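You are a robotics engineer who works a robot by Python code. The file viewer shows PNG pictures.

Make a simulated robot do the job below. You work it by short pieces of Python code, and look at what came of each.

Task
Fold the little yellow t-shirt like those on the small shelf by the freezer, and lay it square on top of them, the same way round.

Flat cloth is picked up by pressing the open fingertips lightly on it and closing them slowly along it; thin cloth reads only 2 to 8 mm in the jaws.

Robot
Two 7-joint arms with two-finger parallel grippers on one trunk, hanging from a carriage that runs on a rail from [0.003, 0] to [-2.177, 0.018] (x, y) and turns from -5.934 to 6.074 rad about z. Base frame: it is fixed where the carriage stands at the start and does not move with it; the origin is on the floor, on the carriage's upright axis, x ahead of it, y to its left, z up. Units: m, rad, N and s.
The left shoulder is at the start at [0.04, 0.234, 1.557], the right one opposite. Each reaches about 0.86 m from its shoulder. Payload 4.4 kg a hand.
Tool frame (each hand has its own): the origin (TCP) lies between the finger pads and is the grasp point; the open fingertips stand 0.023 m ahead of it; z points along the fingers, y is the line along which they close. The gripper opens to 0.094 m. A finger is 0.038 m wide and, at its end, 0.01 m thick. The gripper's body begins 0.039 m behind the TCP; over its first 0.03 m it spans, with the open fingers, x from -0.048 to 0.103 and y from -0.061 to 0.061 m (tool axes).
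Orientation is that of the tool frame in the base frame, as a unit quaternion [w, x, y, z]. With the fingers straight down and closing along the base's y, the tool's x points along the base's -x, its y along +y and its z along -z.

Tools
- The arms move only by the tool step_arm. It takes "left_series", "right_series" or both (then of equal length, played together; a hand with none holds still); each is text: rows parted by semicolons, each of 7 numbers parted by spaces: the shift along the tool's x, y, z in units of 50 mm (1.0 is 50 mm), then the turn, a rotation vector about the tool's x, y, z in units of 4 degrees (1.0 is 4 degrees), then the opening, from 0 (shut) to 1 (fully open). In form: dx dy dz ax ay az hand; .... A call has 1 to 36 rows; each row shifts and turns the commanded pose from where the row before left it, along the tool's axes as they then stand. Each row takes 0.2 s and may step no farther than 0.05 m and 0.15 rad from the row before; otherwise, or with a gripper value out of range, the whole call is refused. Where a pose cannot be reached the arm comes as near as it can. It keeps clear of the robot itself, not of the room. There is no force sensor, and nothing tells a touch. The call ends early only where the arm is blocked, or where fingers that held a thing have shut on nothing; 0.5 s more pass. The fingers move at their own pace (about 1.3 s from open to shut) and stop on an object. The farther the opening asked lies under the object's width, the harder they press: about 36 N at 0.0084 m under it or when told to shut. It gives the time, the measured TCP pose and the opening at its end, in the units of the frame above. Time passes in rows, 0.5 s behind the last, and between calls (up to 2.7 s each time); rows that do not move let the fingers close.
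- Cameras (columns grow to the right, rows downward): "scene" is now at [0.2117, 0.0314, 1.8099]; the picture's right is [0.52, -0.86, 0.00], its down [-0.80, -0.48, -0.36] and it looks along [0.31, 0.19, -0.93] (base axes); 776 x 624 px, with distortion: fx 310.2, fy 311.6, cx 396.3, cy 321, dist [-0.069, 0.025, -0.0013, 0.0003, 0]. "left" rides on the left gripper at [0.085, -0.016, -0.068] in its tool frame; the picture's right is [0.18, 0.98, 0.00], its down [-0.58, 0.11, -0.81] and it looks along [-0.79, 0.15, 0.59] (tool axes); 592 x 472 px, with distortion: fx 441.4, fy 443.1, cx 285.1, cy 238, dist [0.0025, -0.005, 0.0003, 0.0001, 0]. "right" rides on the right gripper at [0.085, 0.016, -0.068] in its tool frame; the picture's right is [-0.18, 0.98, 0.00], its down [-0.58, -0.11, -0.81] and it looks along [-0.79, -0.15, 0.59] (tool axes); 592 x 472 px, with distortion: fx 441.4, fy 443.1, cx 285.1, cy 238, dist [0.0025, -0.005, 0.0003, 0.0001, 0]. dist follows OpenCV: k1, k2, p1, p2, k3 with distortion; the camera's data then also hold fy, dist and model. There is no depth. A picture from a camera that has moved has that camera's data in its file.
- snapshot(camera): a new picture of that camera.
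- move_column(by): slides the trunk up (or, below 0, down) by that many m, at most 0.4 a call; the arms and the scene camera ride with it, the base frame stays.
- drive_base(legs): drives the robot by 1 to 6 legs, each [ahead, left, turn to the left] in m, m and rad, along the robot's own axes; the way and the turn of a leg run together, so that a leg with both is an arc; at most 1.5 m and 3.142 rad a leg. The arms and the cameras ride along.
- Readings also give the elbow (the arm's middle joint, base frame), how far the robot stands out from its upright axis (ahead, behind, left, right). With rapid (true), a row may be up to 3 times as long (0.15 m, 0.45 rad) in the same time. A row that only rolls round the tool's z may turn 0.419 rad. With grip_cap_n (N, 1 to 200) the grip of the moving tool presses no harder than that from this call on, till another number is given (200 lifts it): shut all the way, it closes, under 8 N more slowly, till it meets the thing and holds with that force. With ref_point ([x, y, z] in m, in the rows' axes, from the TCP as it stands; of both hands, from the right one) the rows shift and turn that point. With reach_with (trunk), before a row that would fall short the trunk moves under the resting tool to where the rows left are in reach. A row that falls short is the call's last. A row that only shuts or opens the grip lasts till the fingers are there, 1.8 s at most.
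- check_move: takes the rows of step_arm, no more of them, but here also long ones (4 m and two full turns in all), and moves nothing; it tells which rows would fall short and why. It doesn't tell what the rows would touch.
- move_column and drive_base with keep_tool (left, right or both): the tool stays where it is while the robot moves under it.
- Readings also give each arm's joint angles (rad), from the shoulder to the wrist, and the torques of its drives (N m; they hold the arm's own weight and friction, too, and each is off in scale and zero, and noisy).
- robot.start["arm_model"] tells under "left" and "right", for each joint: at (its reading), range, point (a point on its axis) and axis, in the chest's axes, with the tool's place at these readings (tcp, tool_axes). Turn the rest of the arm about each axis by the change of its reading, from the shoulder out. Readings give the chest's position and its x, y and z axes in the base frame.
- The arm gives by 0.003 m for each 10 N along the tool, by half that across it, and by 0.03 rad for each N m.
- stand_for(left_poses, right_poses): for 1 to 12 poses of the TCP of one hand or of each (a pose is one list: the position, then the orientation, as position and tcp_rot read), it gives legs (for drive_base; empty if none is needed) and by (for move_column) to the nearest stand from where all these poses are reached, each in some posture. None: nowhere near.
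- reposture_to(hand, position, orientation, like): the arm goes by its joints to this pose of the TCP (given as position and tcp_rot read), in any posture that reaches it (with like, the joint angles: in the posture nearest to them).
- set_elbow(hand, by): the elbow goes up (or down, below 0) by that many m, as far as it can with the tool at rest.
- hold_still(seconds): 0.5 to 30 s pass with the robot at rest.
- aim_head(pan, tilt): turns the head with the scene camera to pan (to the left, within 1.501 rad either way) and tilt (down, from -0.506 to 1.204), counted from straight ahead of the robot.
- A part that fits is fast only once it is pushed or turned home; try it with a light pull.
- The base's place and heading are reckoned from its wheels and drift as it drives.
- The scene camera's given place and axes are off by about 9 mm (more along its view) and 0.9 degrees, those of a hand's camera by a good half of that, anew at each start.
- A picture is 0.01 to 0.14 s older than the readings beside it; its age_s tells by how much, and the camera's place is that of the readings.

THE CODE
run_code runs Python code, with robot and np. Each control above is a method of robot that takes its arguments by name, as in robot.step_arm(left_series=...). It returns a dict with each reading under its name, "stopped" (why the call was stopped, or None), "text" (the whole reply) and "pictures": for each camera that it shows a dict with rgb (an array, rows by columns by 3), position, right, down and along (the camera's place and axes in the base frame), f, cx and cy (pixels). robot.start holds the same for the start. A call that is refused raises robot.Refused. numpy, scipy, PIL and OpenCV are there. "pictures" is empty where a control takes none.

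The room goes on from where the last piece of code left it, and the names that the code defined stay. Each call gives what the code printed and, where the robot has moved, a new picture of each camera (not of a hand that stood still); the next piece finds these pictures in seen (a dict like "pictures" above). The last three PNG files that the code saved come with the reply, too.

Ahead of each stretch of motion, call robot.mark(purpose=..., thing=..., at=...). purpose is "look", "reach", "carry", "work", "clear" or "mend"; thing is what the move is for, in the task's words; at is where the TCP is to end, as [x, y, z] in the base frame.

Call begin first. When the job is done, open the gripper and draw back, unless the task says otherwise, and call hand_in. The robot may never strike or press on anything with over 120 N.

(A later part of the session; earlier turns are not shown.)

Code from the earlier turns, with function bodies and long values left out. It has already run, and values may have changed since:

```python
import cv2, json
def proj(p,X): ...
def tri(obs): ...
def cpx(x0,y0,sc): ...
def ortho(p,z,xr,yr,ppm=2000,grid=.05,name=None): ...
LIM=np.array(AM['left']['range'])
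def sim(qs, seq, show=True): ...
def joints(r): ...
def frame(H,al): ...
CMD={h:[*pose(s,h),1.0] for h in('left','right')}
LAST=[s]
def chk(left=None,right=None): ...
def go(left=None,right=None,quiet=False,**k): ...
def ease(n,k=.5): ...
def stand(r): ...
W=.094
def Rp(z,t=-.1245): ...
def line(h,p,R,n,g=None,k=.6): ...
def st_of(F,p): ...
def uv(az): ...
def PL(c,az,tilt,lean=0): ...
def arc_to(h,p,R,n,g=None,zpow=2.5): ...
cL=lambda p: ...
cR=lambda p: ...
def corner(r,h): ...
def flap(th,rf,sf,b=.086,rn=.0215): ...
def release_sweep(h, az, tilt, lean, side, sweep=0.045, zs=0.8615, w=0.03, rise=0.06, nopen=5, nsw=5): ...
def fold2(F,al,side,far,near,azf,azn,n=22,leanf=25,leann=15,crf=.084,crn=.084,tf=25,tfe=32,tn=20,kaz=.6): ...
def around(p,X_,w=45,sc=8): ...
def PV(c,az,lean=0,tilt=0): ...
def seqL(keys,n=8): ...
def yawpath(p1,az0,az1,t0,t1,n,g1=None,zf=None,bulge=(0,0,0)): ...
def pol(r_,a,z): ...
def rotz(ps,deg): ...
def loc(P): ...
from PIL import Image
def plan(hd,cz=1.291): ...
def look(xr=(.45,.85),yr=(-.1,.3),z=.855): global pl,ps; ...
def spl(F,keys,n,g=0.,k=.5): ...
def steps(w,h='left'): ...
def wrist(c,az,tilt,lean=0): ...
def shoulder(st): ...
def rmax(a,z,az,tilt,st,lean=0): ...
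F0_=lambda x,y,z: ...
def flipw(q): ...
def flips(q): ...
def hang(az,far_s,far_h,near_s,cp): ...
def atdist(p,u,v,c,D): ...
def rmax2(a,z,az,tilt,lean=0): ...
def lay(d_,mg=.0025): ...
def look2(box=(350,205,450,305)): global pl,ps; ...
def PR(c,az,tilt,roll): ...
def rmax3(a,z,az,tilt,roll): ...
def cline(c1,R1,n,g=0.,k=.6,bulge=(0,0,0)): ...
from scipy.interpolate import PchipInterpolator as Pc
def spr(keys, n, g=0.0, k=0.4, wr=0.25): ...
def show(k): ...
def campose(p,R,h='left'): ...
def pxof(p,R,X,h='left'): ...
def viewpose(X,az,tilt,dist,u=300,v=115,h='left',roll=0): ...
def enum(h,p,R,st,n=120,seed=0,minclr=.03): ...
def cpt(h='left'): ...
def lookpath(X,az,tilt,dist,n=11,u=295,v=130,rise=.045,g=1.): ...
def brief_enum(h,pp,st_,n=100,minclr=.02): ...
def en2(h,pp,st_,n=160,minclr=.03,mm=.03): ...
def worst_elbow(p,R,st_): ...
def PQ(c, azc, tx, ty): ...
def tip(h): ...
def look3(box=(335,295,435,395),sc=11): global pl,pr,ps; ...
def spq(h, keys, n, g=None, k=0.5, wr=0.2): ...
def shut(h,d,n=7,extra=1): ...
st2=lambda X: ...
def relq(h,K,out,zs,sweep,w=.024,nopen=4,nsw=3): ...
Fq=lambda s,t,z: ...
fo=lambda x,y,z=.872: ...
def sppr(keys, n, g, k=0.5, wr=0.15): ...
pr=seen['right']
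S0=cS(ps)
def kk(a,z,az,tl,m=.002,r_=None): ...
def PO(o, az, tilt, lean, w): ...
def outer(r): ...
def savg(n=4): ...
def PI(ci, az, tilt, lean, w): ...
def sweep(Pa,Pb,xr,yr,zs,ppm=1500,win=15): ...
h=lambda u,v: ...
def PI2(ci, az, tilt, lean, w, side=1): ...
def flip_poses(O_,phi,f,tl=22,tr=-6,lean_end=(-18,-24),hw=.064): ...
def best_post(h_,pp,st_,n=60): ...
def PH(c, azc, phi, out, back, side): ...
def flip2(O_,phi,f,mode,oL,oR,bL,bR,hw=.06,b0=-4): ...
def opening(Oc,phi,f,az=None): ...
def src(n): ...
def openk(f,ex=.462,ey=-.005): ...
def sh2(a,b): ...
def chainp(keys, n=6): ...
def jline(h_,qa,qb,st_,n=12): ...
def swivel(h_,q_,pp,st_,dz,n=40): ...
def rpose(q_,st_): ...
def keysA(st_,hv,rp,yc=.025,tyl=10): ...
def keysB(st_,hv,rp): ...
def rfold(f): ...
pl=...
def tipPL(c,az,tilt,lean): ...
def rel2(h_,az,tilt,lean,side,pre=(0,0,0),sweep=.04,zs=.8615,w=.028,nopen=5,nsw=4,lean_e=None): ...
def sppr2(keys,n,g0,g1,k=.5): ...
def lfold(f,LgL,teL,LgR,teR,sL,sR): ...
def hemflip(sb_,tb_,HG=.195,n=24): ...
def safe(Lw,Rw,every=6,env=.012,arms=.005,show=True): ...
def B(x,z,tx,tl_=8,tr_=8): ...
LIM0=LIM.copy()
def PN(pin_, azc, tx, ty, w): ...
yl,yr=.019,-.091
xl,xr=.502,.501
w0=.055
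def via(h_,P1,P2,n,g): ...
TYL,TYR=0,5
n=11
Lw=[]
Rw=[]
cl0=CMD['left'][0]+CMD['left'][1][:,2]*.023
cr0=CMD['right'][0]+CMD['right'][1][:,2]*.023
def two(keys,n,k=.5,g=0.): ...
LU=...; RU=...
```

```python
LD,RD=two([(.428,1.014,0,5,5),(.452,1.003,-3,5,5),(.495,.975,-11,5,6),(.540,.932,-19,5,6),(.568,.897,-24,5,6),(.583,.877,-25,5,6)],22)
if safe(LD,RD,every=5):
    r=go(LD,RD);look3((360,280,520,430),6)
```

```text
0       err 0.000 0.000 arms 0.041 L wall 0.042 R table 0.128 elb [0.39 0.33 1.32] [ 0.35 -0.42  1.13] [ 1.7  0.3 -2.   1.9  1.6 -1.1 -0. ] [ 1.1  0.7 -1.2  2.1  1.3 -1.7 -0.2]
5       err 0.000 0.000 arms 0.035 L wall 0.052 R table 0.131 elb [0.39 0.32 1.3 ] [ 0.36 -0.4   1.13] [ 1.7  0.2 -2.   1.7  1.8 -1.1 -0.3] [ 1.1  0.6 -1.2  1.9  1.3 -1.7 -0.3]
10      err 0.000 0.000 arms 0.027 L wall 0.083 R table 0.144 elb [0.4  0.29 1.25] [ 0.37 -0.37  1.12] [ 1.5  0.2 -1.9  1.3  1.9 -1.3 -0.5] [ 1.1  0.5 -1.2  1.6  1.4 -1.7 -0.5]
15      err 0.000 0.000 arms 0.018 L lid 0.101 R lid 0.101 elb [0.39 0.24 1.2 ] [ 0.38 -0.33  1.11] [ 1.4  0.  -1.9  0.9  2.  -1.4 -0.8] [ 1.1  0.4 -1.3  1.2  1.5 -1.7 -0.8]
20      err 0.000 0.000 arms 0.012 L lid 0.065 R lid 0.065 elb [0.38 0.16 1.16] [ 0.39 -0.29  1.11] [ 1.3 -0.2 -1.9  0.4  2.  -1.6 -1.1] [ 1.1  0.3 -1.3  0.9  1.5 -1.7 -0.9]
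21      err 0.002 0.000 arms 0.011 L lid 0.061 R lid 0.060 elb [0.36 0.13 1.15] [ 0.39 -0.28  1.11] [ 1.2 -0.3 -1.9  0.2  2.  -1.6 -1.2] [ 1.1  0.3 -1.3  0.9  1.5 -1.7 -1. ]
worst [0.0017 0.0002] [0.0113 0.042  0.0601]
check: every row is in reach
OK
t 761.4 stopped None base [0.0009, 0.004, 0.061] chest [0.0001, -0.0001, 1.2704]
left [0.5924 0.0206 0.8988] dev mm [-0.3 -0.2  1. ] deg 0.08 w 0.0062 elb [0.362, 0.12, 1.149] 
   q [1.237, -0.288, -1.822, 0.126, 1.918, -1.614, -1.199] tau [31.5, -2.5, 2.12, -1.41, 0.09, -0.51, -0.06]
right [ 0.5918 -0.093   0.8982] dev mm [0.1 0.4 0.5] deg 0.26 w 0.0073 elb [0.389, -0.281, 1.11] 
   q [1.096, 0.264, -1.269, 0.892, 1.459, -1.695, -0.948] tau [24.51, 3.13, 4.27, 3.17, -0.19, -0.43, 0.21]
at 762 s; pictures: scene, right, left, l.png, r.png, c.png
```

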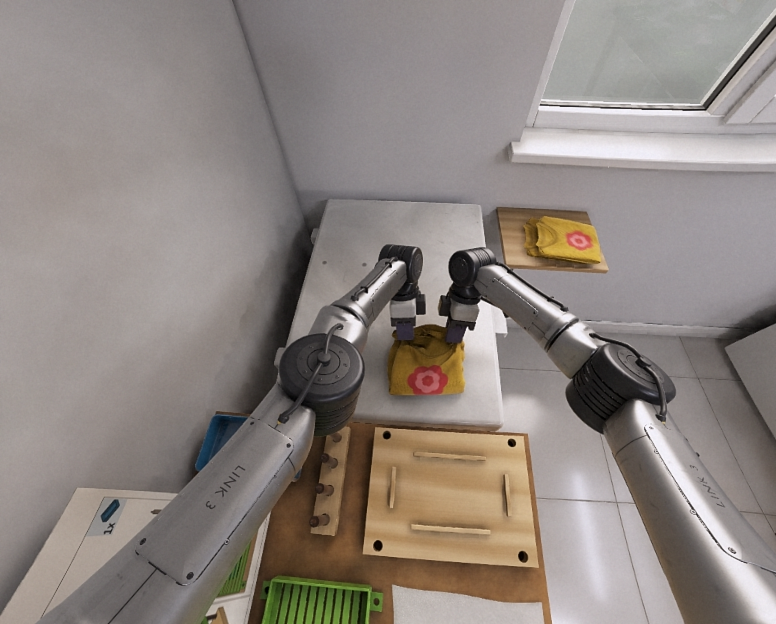

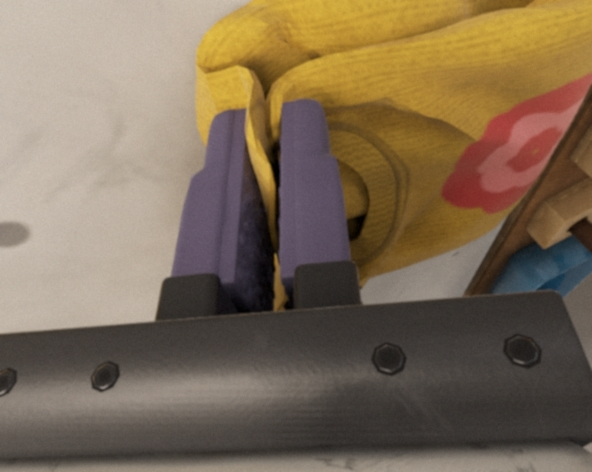

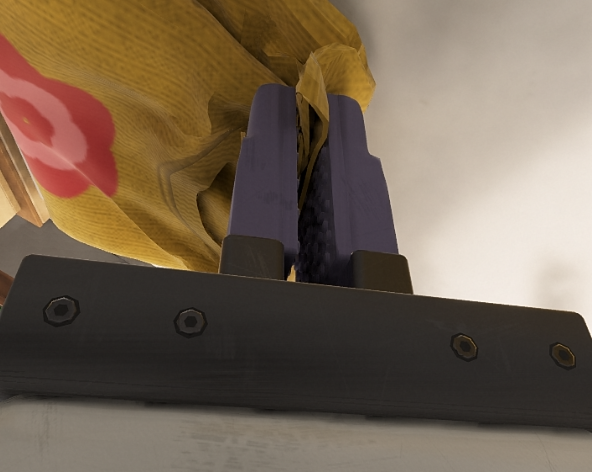

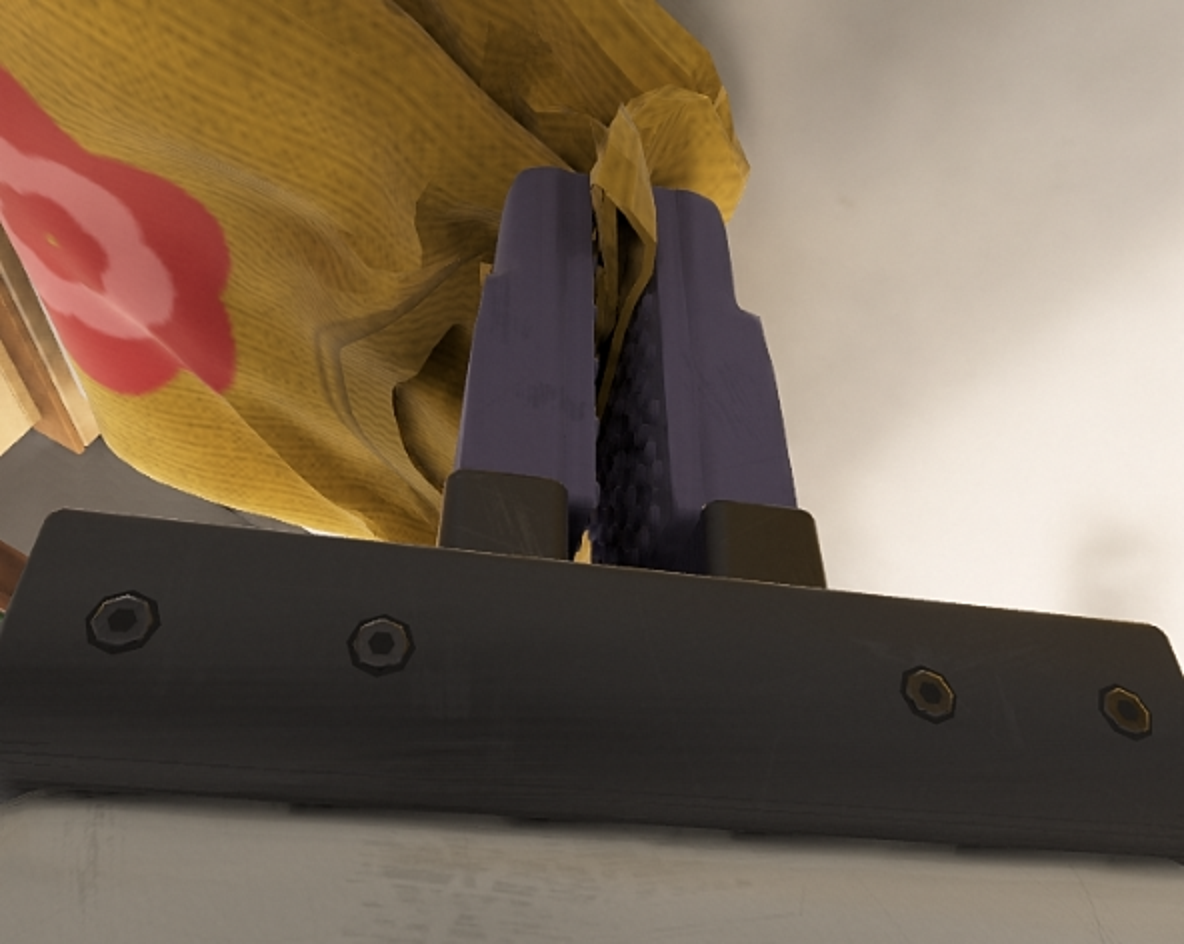

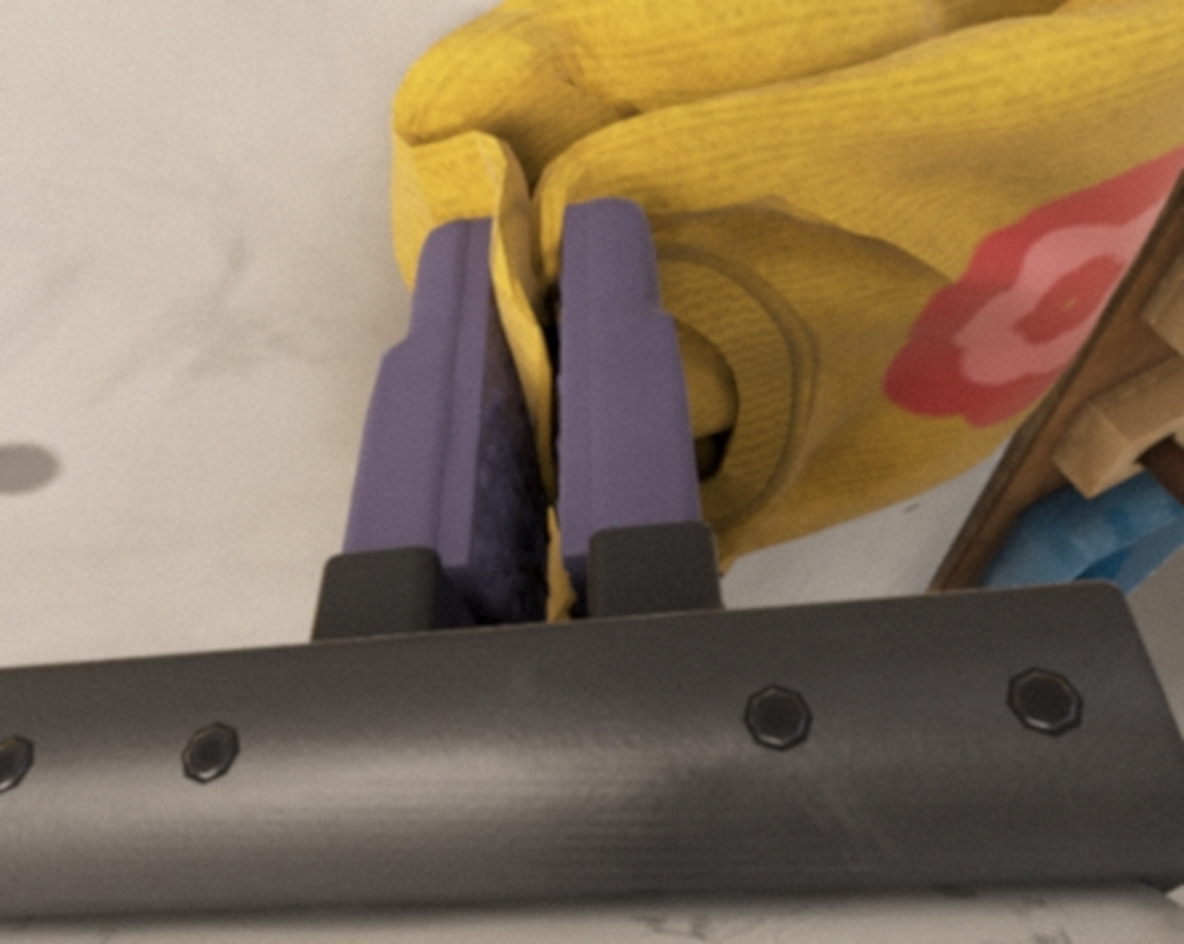

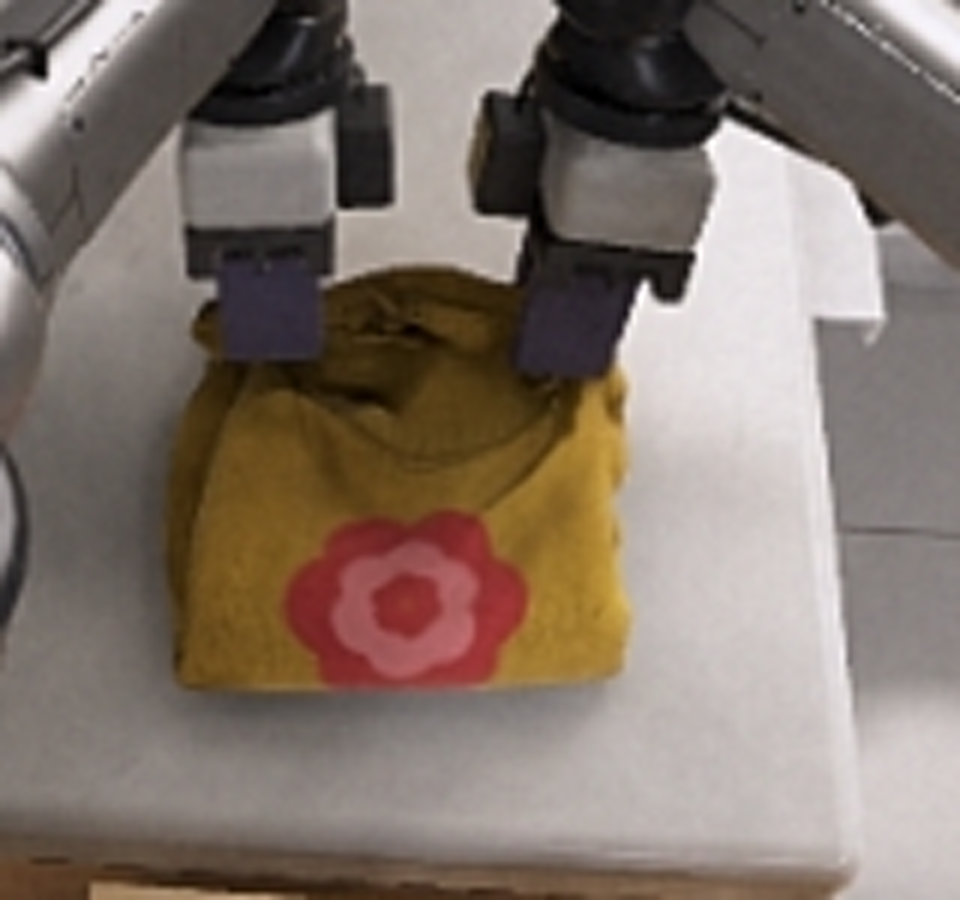

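```python
w_=.032;Lw=[];Rw=[]
def add(x,z,tx,g,dy=0):
    Lw.append((*PQ([x,cl0[1]+dy,z],91.5,tx,-5),g));Rw.append((*PQ([x-.001,cr0[1]-dy,z],-88.5,tx,6),g))
x0,z0=.583,.877
add(x0,z0,-22,0.2*w_/W)
for i in range(1,6):
    f=i/5;x=x0+.003*f+(w_/2-.004)*np.clip((i-.5)/4.5,0,1);add(x,z0-.002*f,-22*(1-f),min(1,.2+f)*w_/W)
x1,z1=x,z0-.002
for i in range(1,9):
    f=i/8;add(x1+.062*f,z1-.006*f,9*f,w_/W)
x2,z2=x1+.062,z1-.006
add(x2+.005,z2+.012,11,w_/W);add(x2+.005,z2+.03,11,w_/W,.004)
for f in ease(7,.5): add(x2+.005-.055*f,z2+.03+.06*f,11-6*f,w_/W,.004+.06*f)
if safe(Lw,Rw,every=5):
    robot.mark(purpose='clear',thing='shoulders of the folded yellow t-shirt',at=[float(v) for v in Lw[-1][0]])
    r=go(Lw,Rw);look3((370,295,490,415),8)
```

```text
0       err 0.006 0.000 arms 0.010 L lid 0.061 R lid 0.064 elb [0.36 0.11 1.15] [ 0.39 -0.29  1.11] [ 1.2 -0.3 -1.8  0.1  1.9 -1.6 -1.2] [ 1.1  0.3 -1.3  1.   1.4 -1.7 -0.9]
5       err 0.052 0.000 arms 0.017 L lid 0.063 R lid 0.080 elb [0.35 0.1  1.15] [ 0.37 -0.34  1.1 ] [ 1.2 -0.4 -1.9  0.1  1.9 -1.3 -1.2] [ 1.1  0.4 -1.3  1.3  1.2 -1.4 -0.7]
10      err 0.035 0.000 arms 0.012 L lid 0.065 R lid 0.073 elb [0.35 0.1  1.15] [ 0.38 -0.33  1.11] [ 1.2 -0.3 -1.9  0.1  1.8 -1.2 -1.2] [ 1.1  0.4 -1.3  1.2  1.1 -1.3 -0.8]
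15      err 0.034 0.000 arms 0.019 L lid 0.090 R lid 0.096 elb [0.36 0.11 1.16] [ 0.38 -0.33  1.12] [ 1.3 -0.3 -1.9  0.1  1.9 -1.1 -1.2] [ 1.1  0.4 -1.3  1.2  1.1 -1.3 -0.8]
20      err 0.078 0.000 arms 0.115 L lid 0.135 R lid 0.146 elb [0.37 0.12 1.18] [ 0.37 -0.39  1.14] [ 1.3 -0.3 -1.9  0.1  1.9 -1.3 -1.3] [ 1.1  0.6 -1.3  1.4  1.2 -1.4 -0.7]
22      err 0.091 0.000 arms 0.146 L wall 0.139 R lid 0.161 elb [0.38 0.13 1.19] [ 0.36 -0.41  1.14] [ 1.4 -0.3 -1.9  0.1  1.9 -1.4 -1.3] [ 1.1  0.6 -1.3  1.5  1.2 -1.5 -0.7]
worst [0.0912 0.0002] [0.0098 0.0614 0.0635]
NOT OK
at 762 s; pictures: none, as the robot has not moved
```

```python
q0=joints(LAST[0]);q0['left']=q0['left']+np.array([.05,.15,0,.3,0,.15,.1]);st=stand(LAST[0])
q,o=sim(q0,[(str(i) if i%4==0 else '',st,Lw[i][:2],Rw[i][:2]) for i in range(len(Lw))]);print(o[:,:2].max(0),o[:,2:].min(0),steps(Lw,'left'),steps(Rw,'right'))
t=chk(Lw,Rw)
if 'every row' in t and o[:,:2].max()<.003 and o[:,3:].min()>.012:
    robot.mark(purpose='clear',thing='shoulders of the folded yellow t-shirt',at=[float(v) for v in Lw[-1][0]])
    r=go(Lw,Rw);look3((370,295,490,415),8)
```

```text
0       err 0.000 0.000 arms 0.013 L lid 0.063 R lid 0.064 elb [0.38 0.18 1.16] [ 0.39 -0.29  1.11] [ 1.3 -0.1 -1.8  0.5  1.9 -1.5 -1. ] [ 1.1  0.3 -1.3  1.   1.4 -1.7 -0.9]
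4       err 0.000 0.000 arms 0.020 L lid 0.078 R lid 0.078 elb [0.39 0.24 1.19] [ 0.37 -0.34  1.1 ] [ 1.4  0.  -1.9  0.9  1.7 -1.2 -0.7] [ 1.1  0.4 -1.3  1.2  1.2 -1.4 -0.8]
8       err 0.000 0.000 arms 0.020 L lid 0.076 R lid 0.076 elb [0.39 0.24 1.19] [ 0.38 -0.33  1.1 ] [ 1.4  0.  -1.9  0.9  1.7 -1.  -0.7] [ 1.1  0.4 -1.3  1.2  1.1 -1.3 -0.8]
12      err 0.000 0.000 arms 0.018 L lid 0.070 R lid 0.070 elb [0.39 0.22 1.18] [ 0.38 -0.32  1.11] [ 1.4 -0.  -1.9  0.8  1.6 -1.  -0.8] [ 1.1  0.4 -1.3  1.1  1.1 -1.3 -0.8]
16      err 0.000 0.000 arms 0.039 L lid 0.103 R lid 0.103 elb [0.4  0.24 1.21] [ 0.38 -0.34  1.12] [ 1.4  0.  -1.9  0.9  1.6 -1.  -0.7] [ 1.1  0.4 -1.3  1.2  1.1 -1.3 -0.8]
20      err 0.000 0.000 arms 0.122 L wall 0.067 R lid 0.146 elb [0.39 0.31 1.24] [ 0.37 -0.39  1.14] [ 1.5  0.2 -1.9  1.2  1.6 -1.1 -0.6] [ 1.1  0.6 -1.3  1.4  1.2 -1.4 -0.7]
[0.0002 0.0002] [0.013  0.0468 0.0635] (np.float64(0.0184), 0.077) (np.float64(0.0184), 0.077)
check: every row is in reach
t 766.6 stopped None base [0.0009, 0.004, 0.061] chest [-0.0001, -0.0001, 1.2713]
left [0.6073 0.0852 0.9816] dev mm [-0.7  0.4 -0.2] deg 0.31 w 0.0314 elb [0.393, 0.321, 1.275] 
   q [1.621, 0.246, -2.056, 1.295, 1.74, -1.007, -0.595] tau [32.52, -0.37, 11.0, -2.38, 0.05, 0.06, -0.13]
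right [ 0.6064 -0.1579  0.9817] dev mm [-0.6 -0.4 -0.1] deg 0.37 w 0.0319 elb [0.361, -0.407, 1.147] 
   q [1.145, 0.618, -1.269, 1.496, 1.225, -1.447, -0.716] tau [22.92, 4.25, 6.8, 2.38, -0.42, -0.08, 0.22]
at 767 s; pictures: scene, right, left, l.png, r.png, c.png
```

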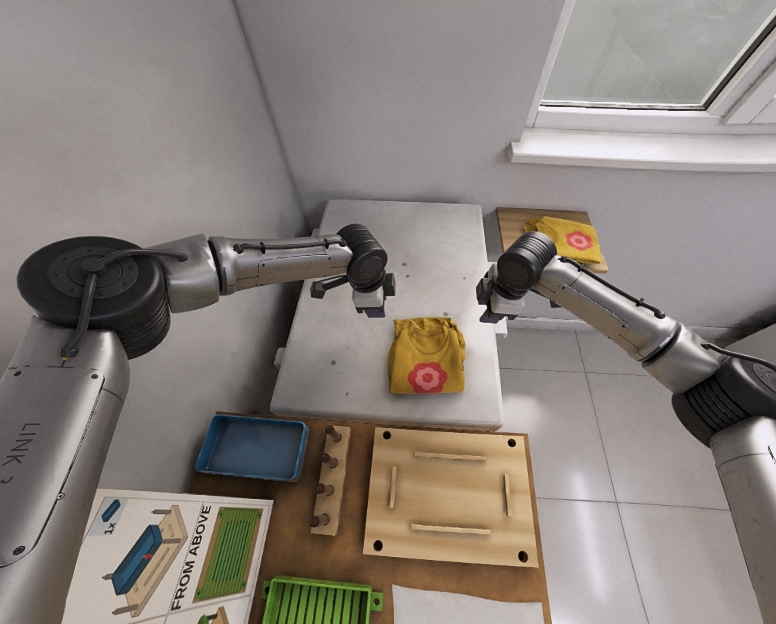

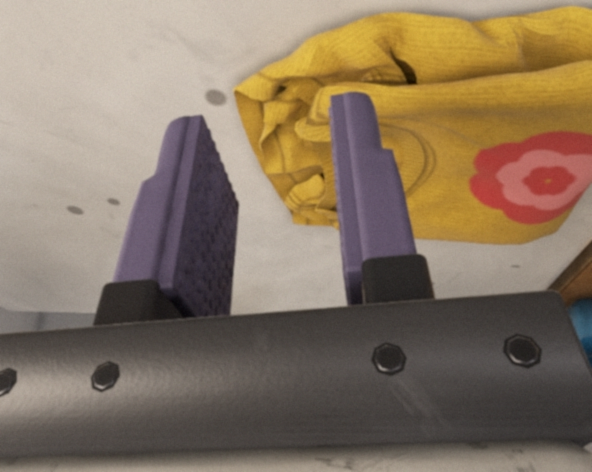

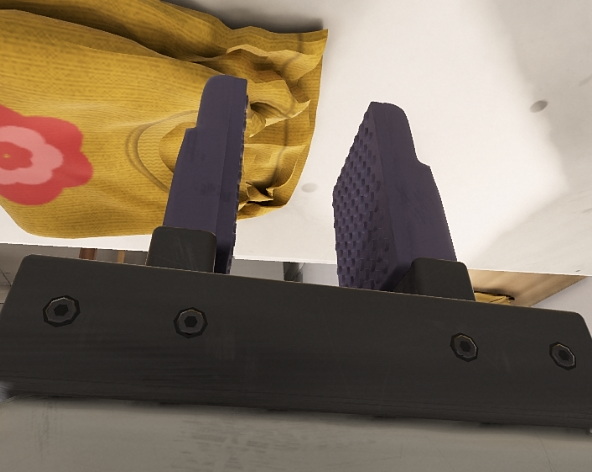

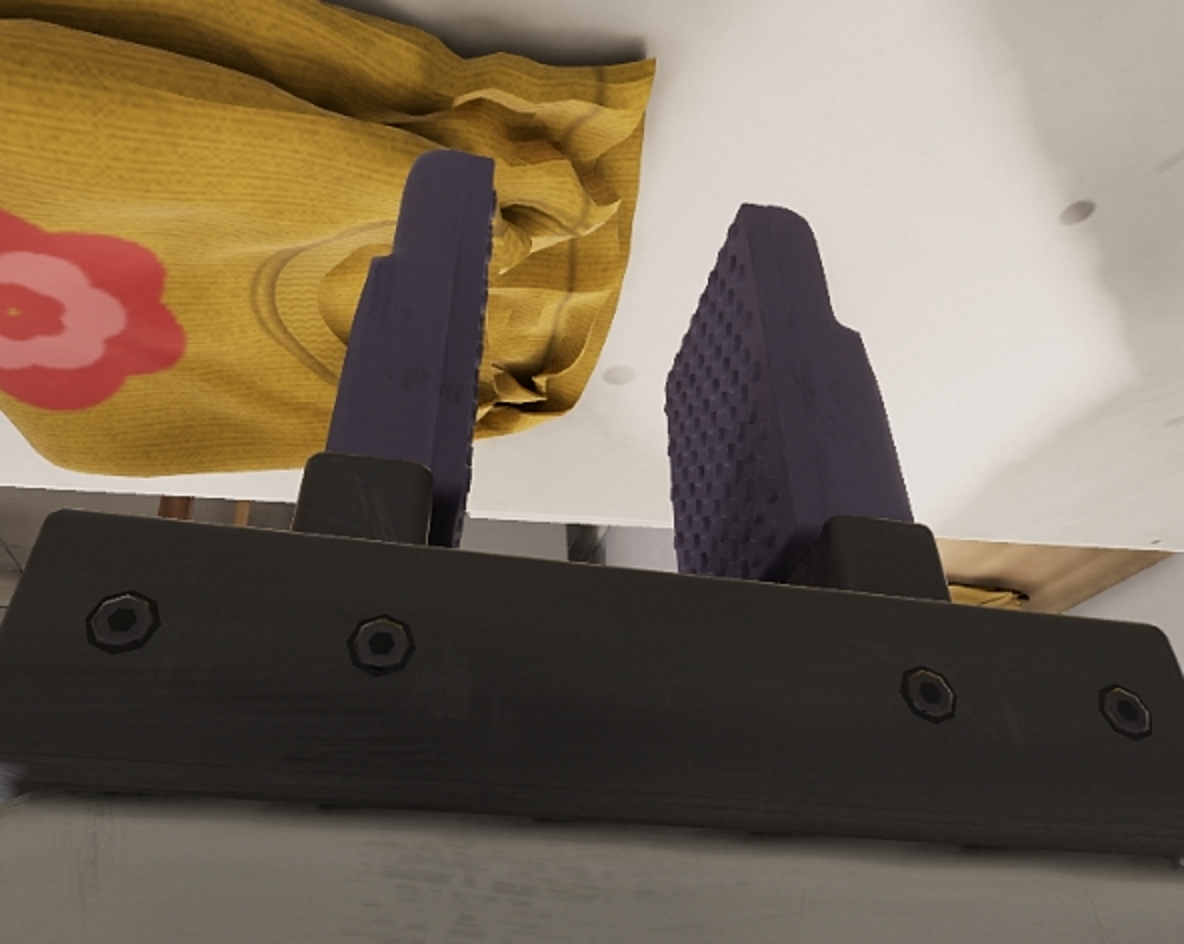

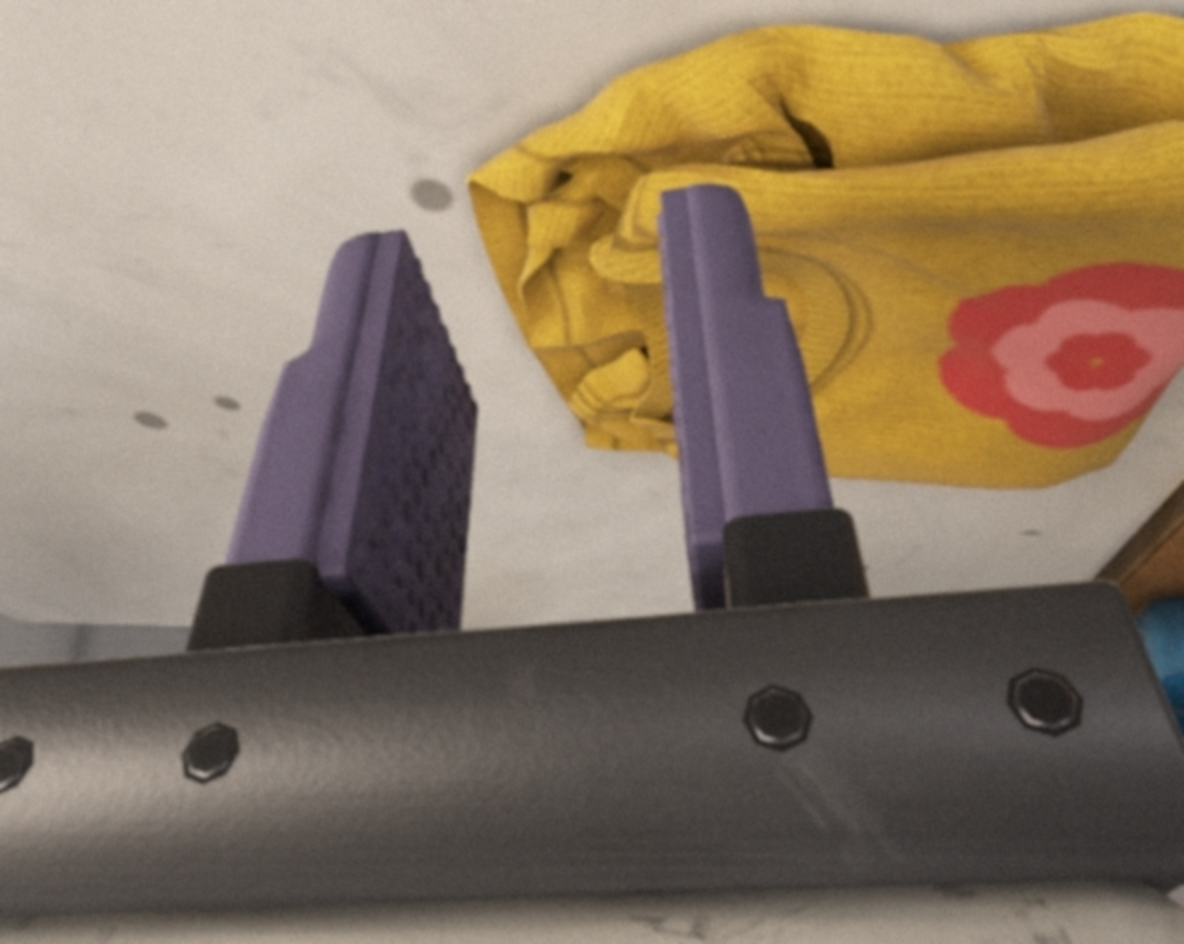

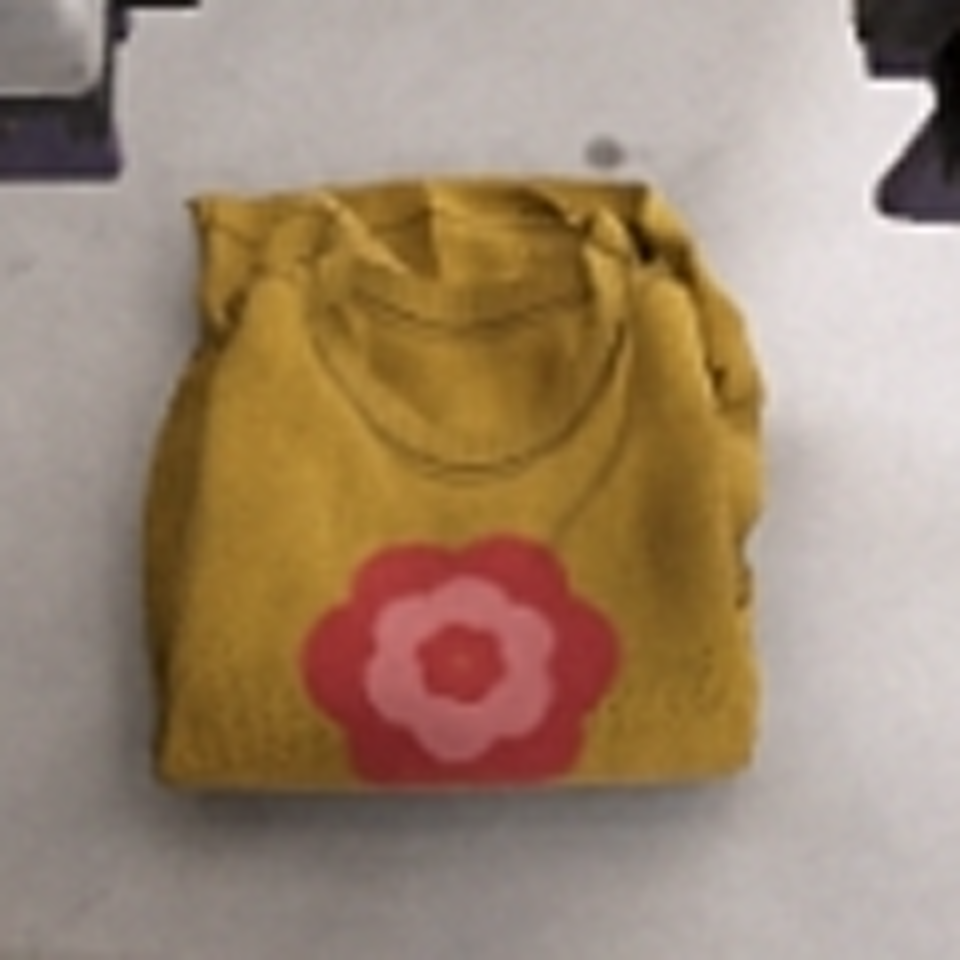

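```python
S9=savg(8);Lc_=cL(pl);Rc_=cR(pr);cc=cpx(370,295,8)
P9={}
for n,c,a,b in(('flower',(462,660),(13,312),(1097,362)),('hemL',(190,203),(656,58),(587,445)),('hemR',(648,187),(572,410),(470,178)),('collarF',(470,470),(262,285),(860,320)),('neckR',(600,250),None,(592,260)),('foldR',(748,772),None,None),('shR',(675,283),None,(650,178))):
    ob=[(S9,*cc(*c))]+([(Lc_,*h(*a))] if a else [])+([(Rc_,*h(*b))] if b else [])
    if len(ob)>1: X_,e=tri(ob);P9[n]=X_;print(n,X_.round(4),np.round(e,4))
a=ortho(S9,0.872,(0.41,0.68),(-0.15,0.09),3500,0.02)
# reference, turned to the same way
def orthoF(p,F,z,sr,tr,ppm):
    ss=np.arange(sr[1],sr[0],-1/ppm);ts=np.arange(tr[1],tr[0],-1/ppm);SS,TT=np.meshgrid(ss,ts,indexing='ij');o=F(0,0,z);u=F(1,0,z)-o;v=F(0,1,z)-o
    Pw=o+SS[...,None]*u+TT[...,None]*v;uvp=proj(p,Pw.reshape(-1,3)).reshape(*SS.shape,2).astype(np.float32)
    return cv2.remap(p['rgb'],uvp[...,0],uvp[...,1],cv2.INTER_CUBIC)
fl=P9['flower']
b=orthoF(S0,frame((1.029,-.493),93),.831,(.41-fl[0],.68-fl[0]),(-.15-fl[1],.09-fl[1]),3500)
m=min(len(a),len(b));Image.fromarray(np.hstack([a[:m],b[:m]])).save('o.png')
```

```text
flower [ 0.483  -0.0339  0.882 ] [0.0008 0.0013 0.0012]
hemL [0.6408 0.0511 0.854 ] [0.0011 0.0009 0.0007]
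hemR [ 0.6517 -0.0928  0.8574] [0.001  0.0008 0.0007]
collarF [ 0.5458 -0.0354  0.8646] [0.0032 0.0027 0.0017]
neckR [ 0.619  -0.0759  0.8738] [0.0005 0.0005]
shR [ 0.6047 -0.0994  0.8734] [0.0035 0.0035]
at 767 s; pictures: o.png
```

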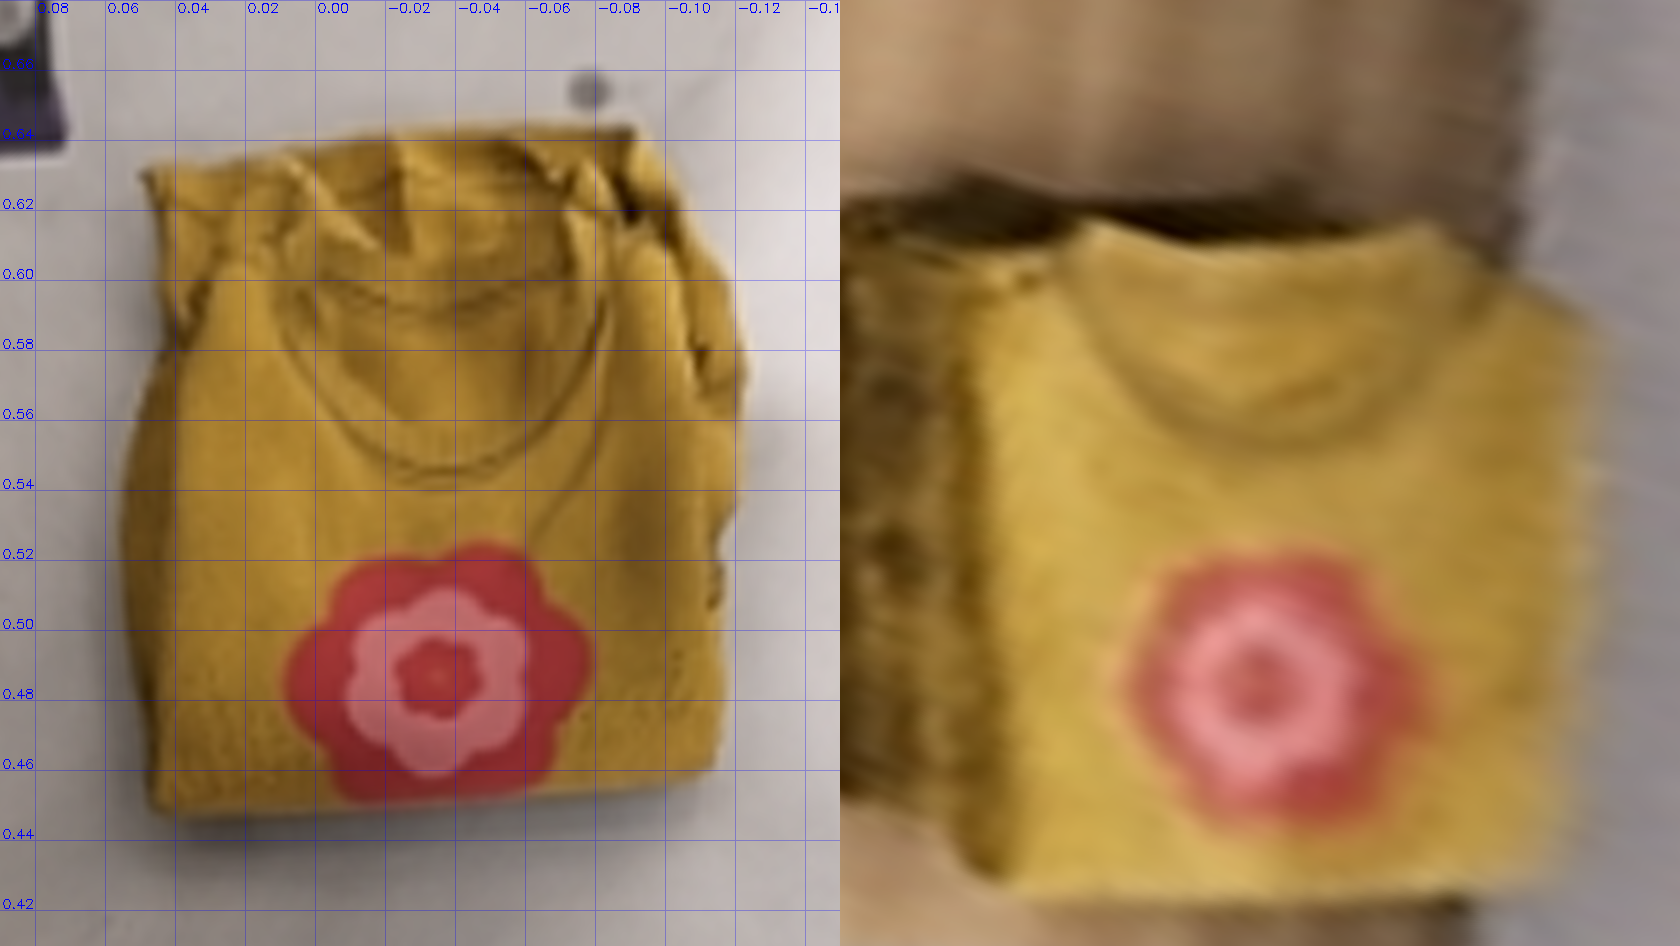

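```python
LIM[:]=LIM0;LIM[2,0]=-2.2
Lh=PL([.588,.032,.918],0,0,-15);Rh=PL([.590,-.100,.918],0,0,15)
n=16
Lw=line('left',*Lh,n,g=.04/W,k=.4);Rw=line('right',*Rh,n,g=.04/W,k=.4)
if safe(Lw,Rw,every=5):
    robot.mark(purpose='mend',thing='shoulders of the folded yellow t-shirt (draw the top half over the hem)',at=[float(v) for v in Lh[0]])
    r=go(Lw,Rw);look3((370,295,490,415),8)
```

```text
0       err 0.000 0.000 arms 0.149 L wall 0.055 R lid 0.159 elb [0.39 0.32 1.27] [ 0.36 -0.41  1.15] [ 1.6  0.2 -2.1  1.3  1.7 -1.  -0.7] [ 1.1  0.6 -1.3  1.5  1.2 -1.4 -0.8]
5       err 0.000 0.000 arms 0.129 L wall 0.053 R lid 0.143 elb [0.39 0.32 1.26] [ 0.36 -0.4   1.14] [ 1.6  0.2 -2.   1.3  1.7 -1.  -1.1] [ 1.1  0.6 -1.3  1.5  1.3 -1.4 -1.2]
10      err 0.000 0.000 arms 0.073 L wall 0.056 R lid 0.125 elb [0.39 0.32 1.23] [ 0.37 -0.4   1.14] [ 1.5  0.2 -1.9  1.3  1.7 -1.  -1.8] [ 1.1  0.6 -1.3  1.5  1.3 -1.3 -1.8]
15      err 0.000 0.000 arms 0.043 L wall 0.064 R lid 0.112 elb [0.39 0.31 1.22] [ 0.37 -0.39  1.14] [ 1.4  0.2 -1.9  1.2  1.8 -1.  -2.3] [ 1.1  0.6 -1.4  1.4  1.4 -1.3 -2.3]
worst [0.0002 0.0002] [0.0434 0.0527 0.1121]
check: every row is in reach
OK
t 770.5 stopped None base [0.0009, 0.004, 0.061] chest [-0.0, 0.0, 1.2715]
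left [0.5881 0.0375 0.9404] dev mm [ 0.1 -0.5  0.2] deg 0.24 w 0.0406 elb [0.39, 0.312, 1.213] 
   q [1.438, 0.225, -1.883, 1.227, 1.742, -0.998, -2.257] tau [32.78, 0.24, 11.18, 0.07, 0.06, 0.3, 0.01]
right [ 0.5901 -0.106   0.94  ] dev mm [ 0.1 -0.  -0.2] deg 0.24 w 0.0409 elb [0.367, -0.385, 1.132] 
   q [1.121, 0.552, -1.346, 1.428, 1.365, -1.292, -2.265] tau [23.28, 3.1, 6.55, 2.52, -0.4, 0.16, 0.26]
at 771 s; pictures: scene, right, left, l.png, r.png, c.png
```

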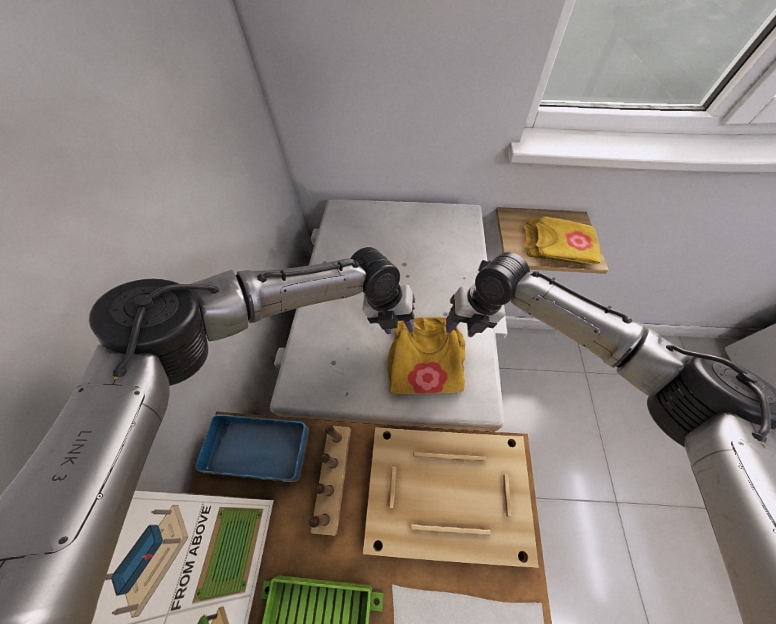

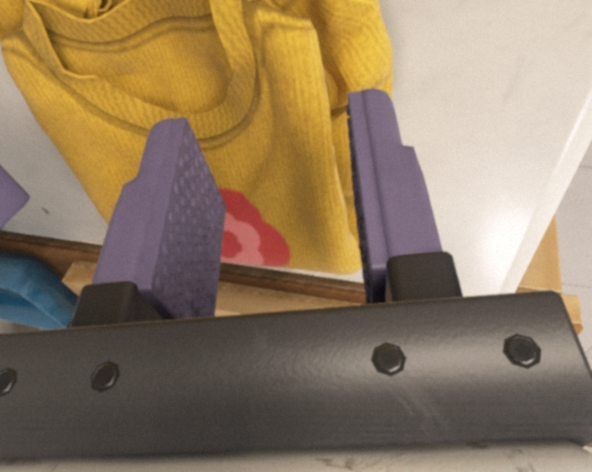

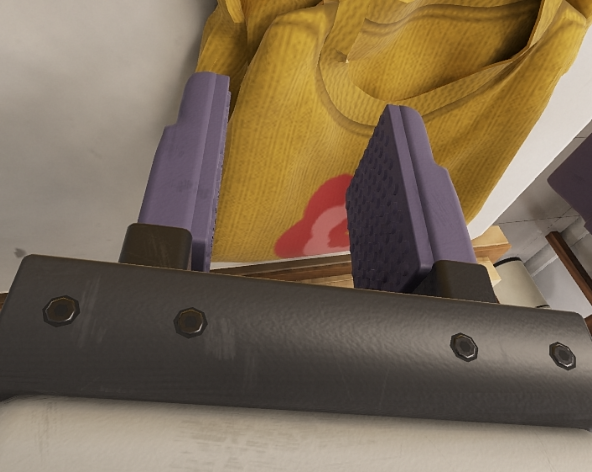

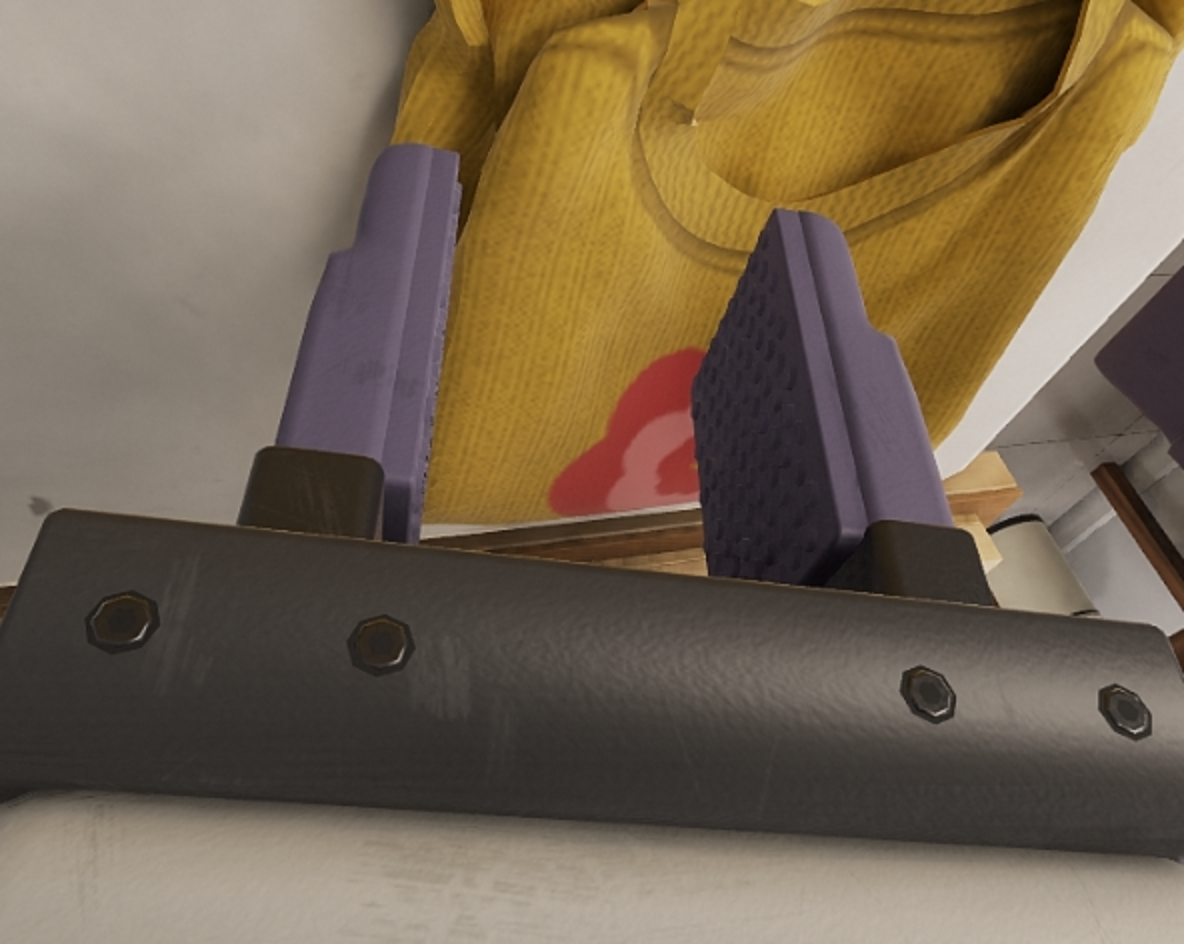

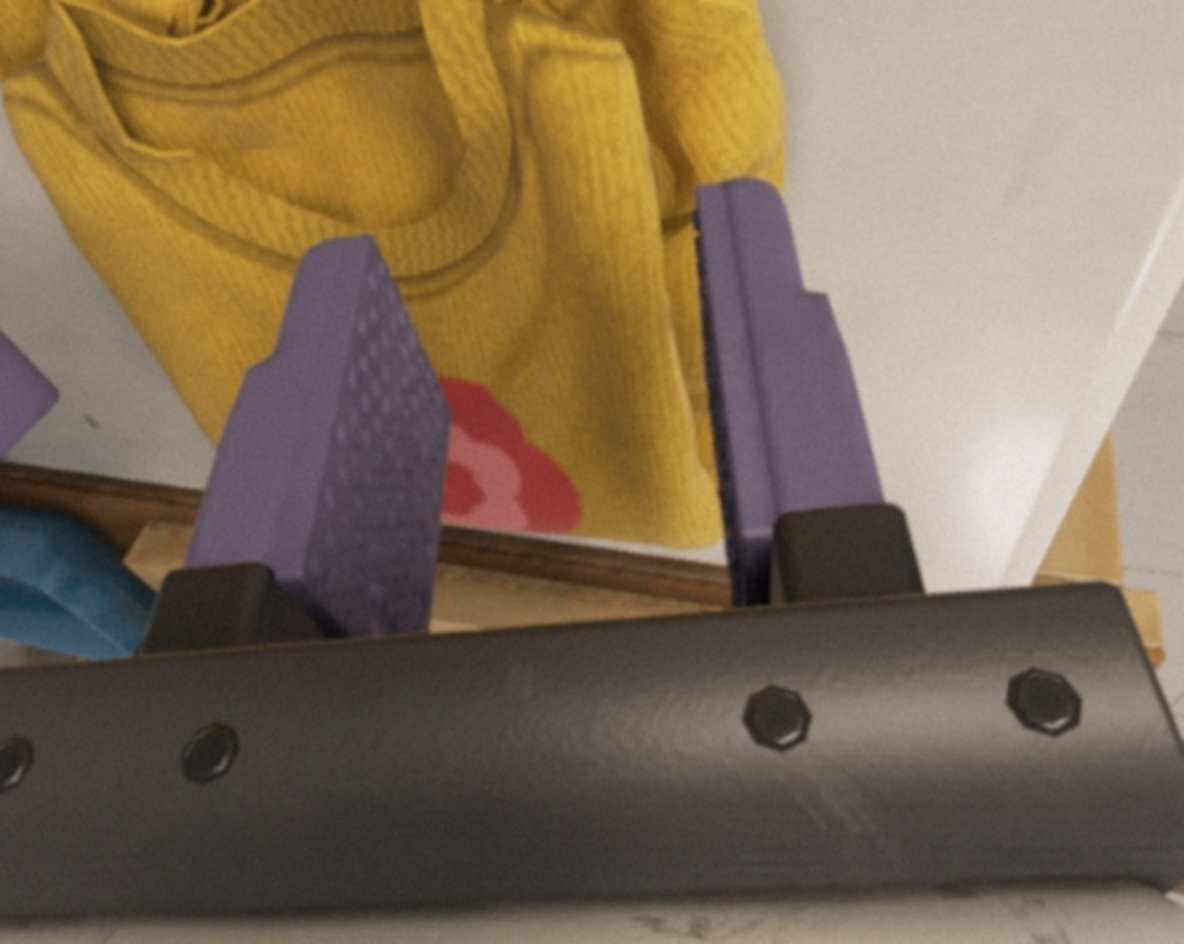

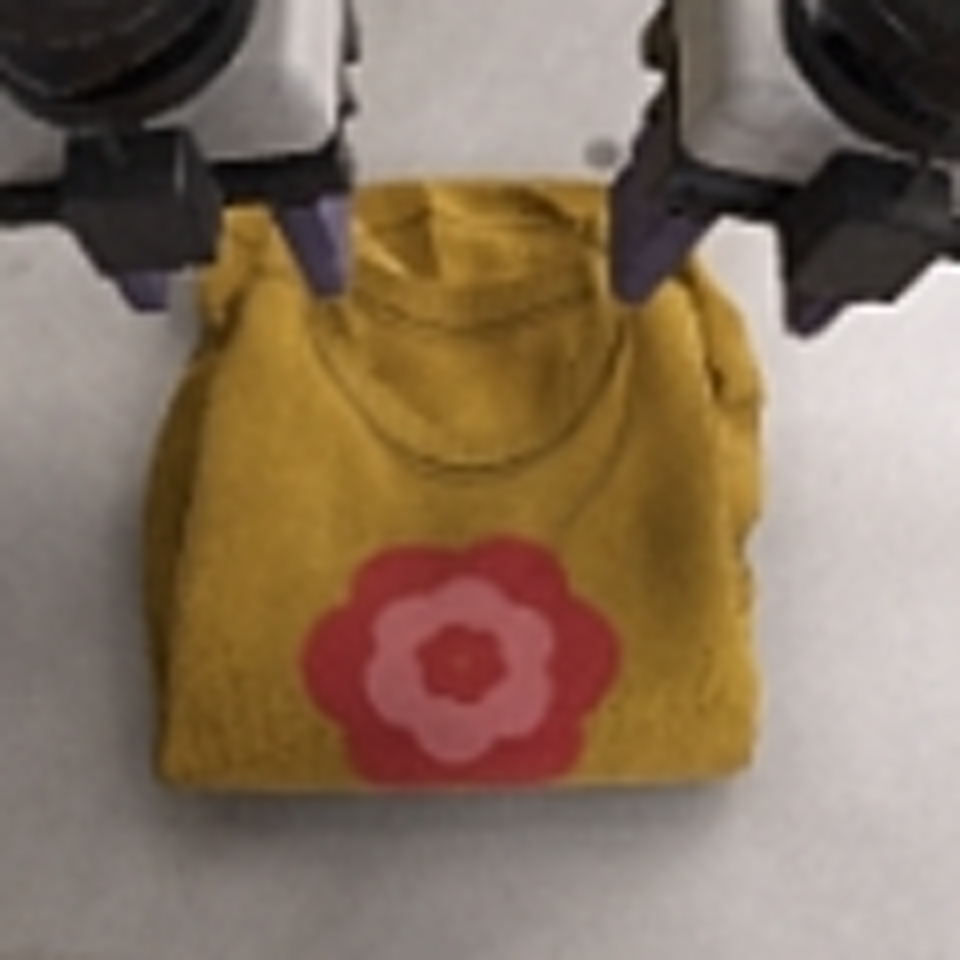

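```python
La=cL(pl);Ra=cR(pr)
for n,a,b in(('shL_in',(640,70),(40,85)),('shL_out',(545,48),(3,92)),('collarLpk',(695,122),(125,140)),('shR_in',(1130,8),(520,25)),('shR_out',(1175,45),(628,48)),('backcollar',(850,22),(205,92))):
    X_,e=tri([(La,*h(*a)),(Ra,*h(*b))]);print(n,X_.round(4),np.round(e,4))
a=ortho(La,0.876,(0.53,0.64),(-0.03,0.07),6000,0.01);b=ortho(Ra,0.876,(0.53,0.64),(-0.14,-0.04),6000,0.01);c=ortho(S9,0.876,(0.53,0.64),(-0.14,0.07),6000,0.01)
m=min(a.shape[1]+b.shape[1],c.shape[1]);Image.fromarray(np.vstack([np.hstack([a,b])[:,:m],c[:,:m]])).save('o.png')
```

```text
shL_in [0.6022 0.0143 0.879 ] [0.0018 0.0018]
shL_out [0.6006 0.0293 0.8748] [0.0001 0.0001]
collarLpk [0.5918 0.0013 0.8794] [0.0005 0.0005]
shR_in [ 0.6108 -0.0854  0.8729] [0.0022 0.0022]
shR_out [ 0.6055 -0.1024  0.873 ] [0.0013 0.0013]
backcollar [ 0.6053 -0.0238  0.8774] [0.0037 0.0037]
at 771 s; pictures: o.png
```

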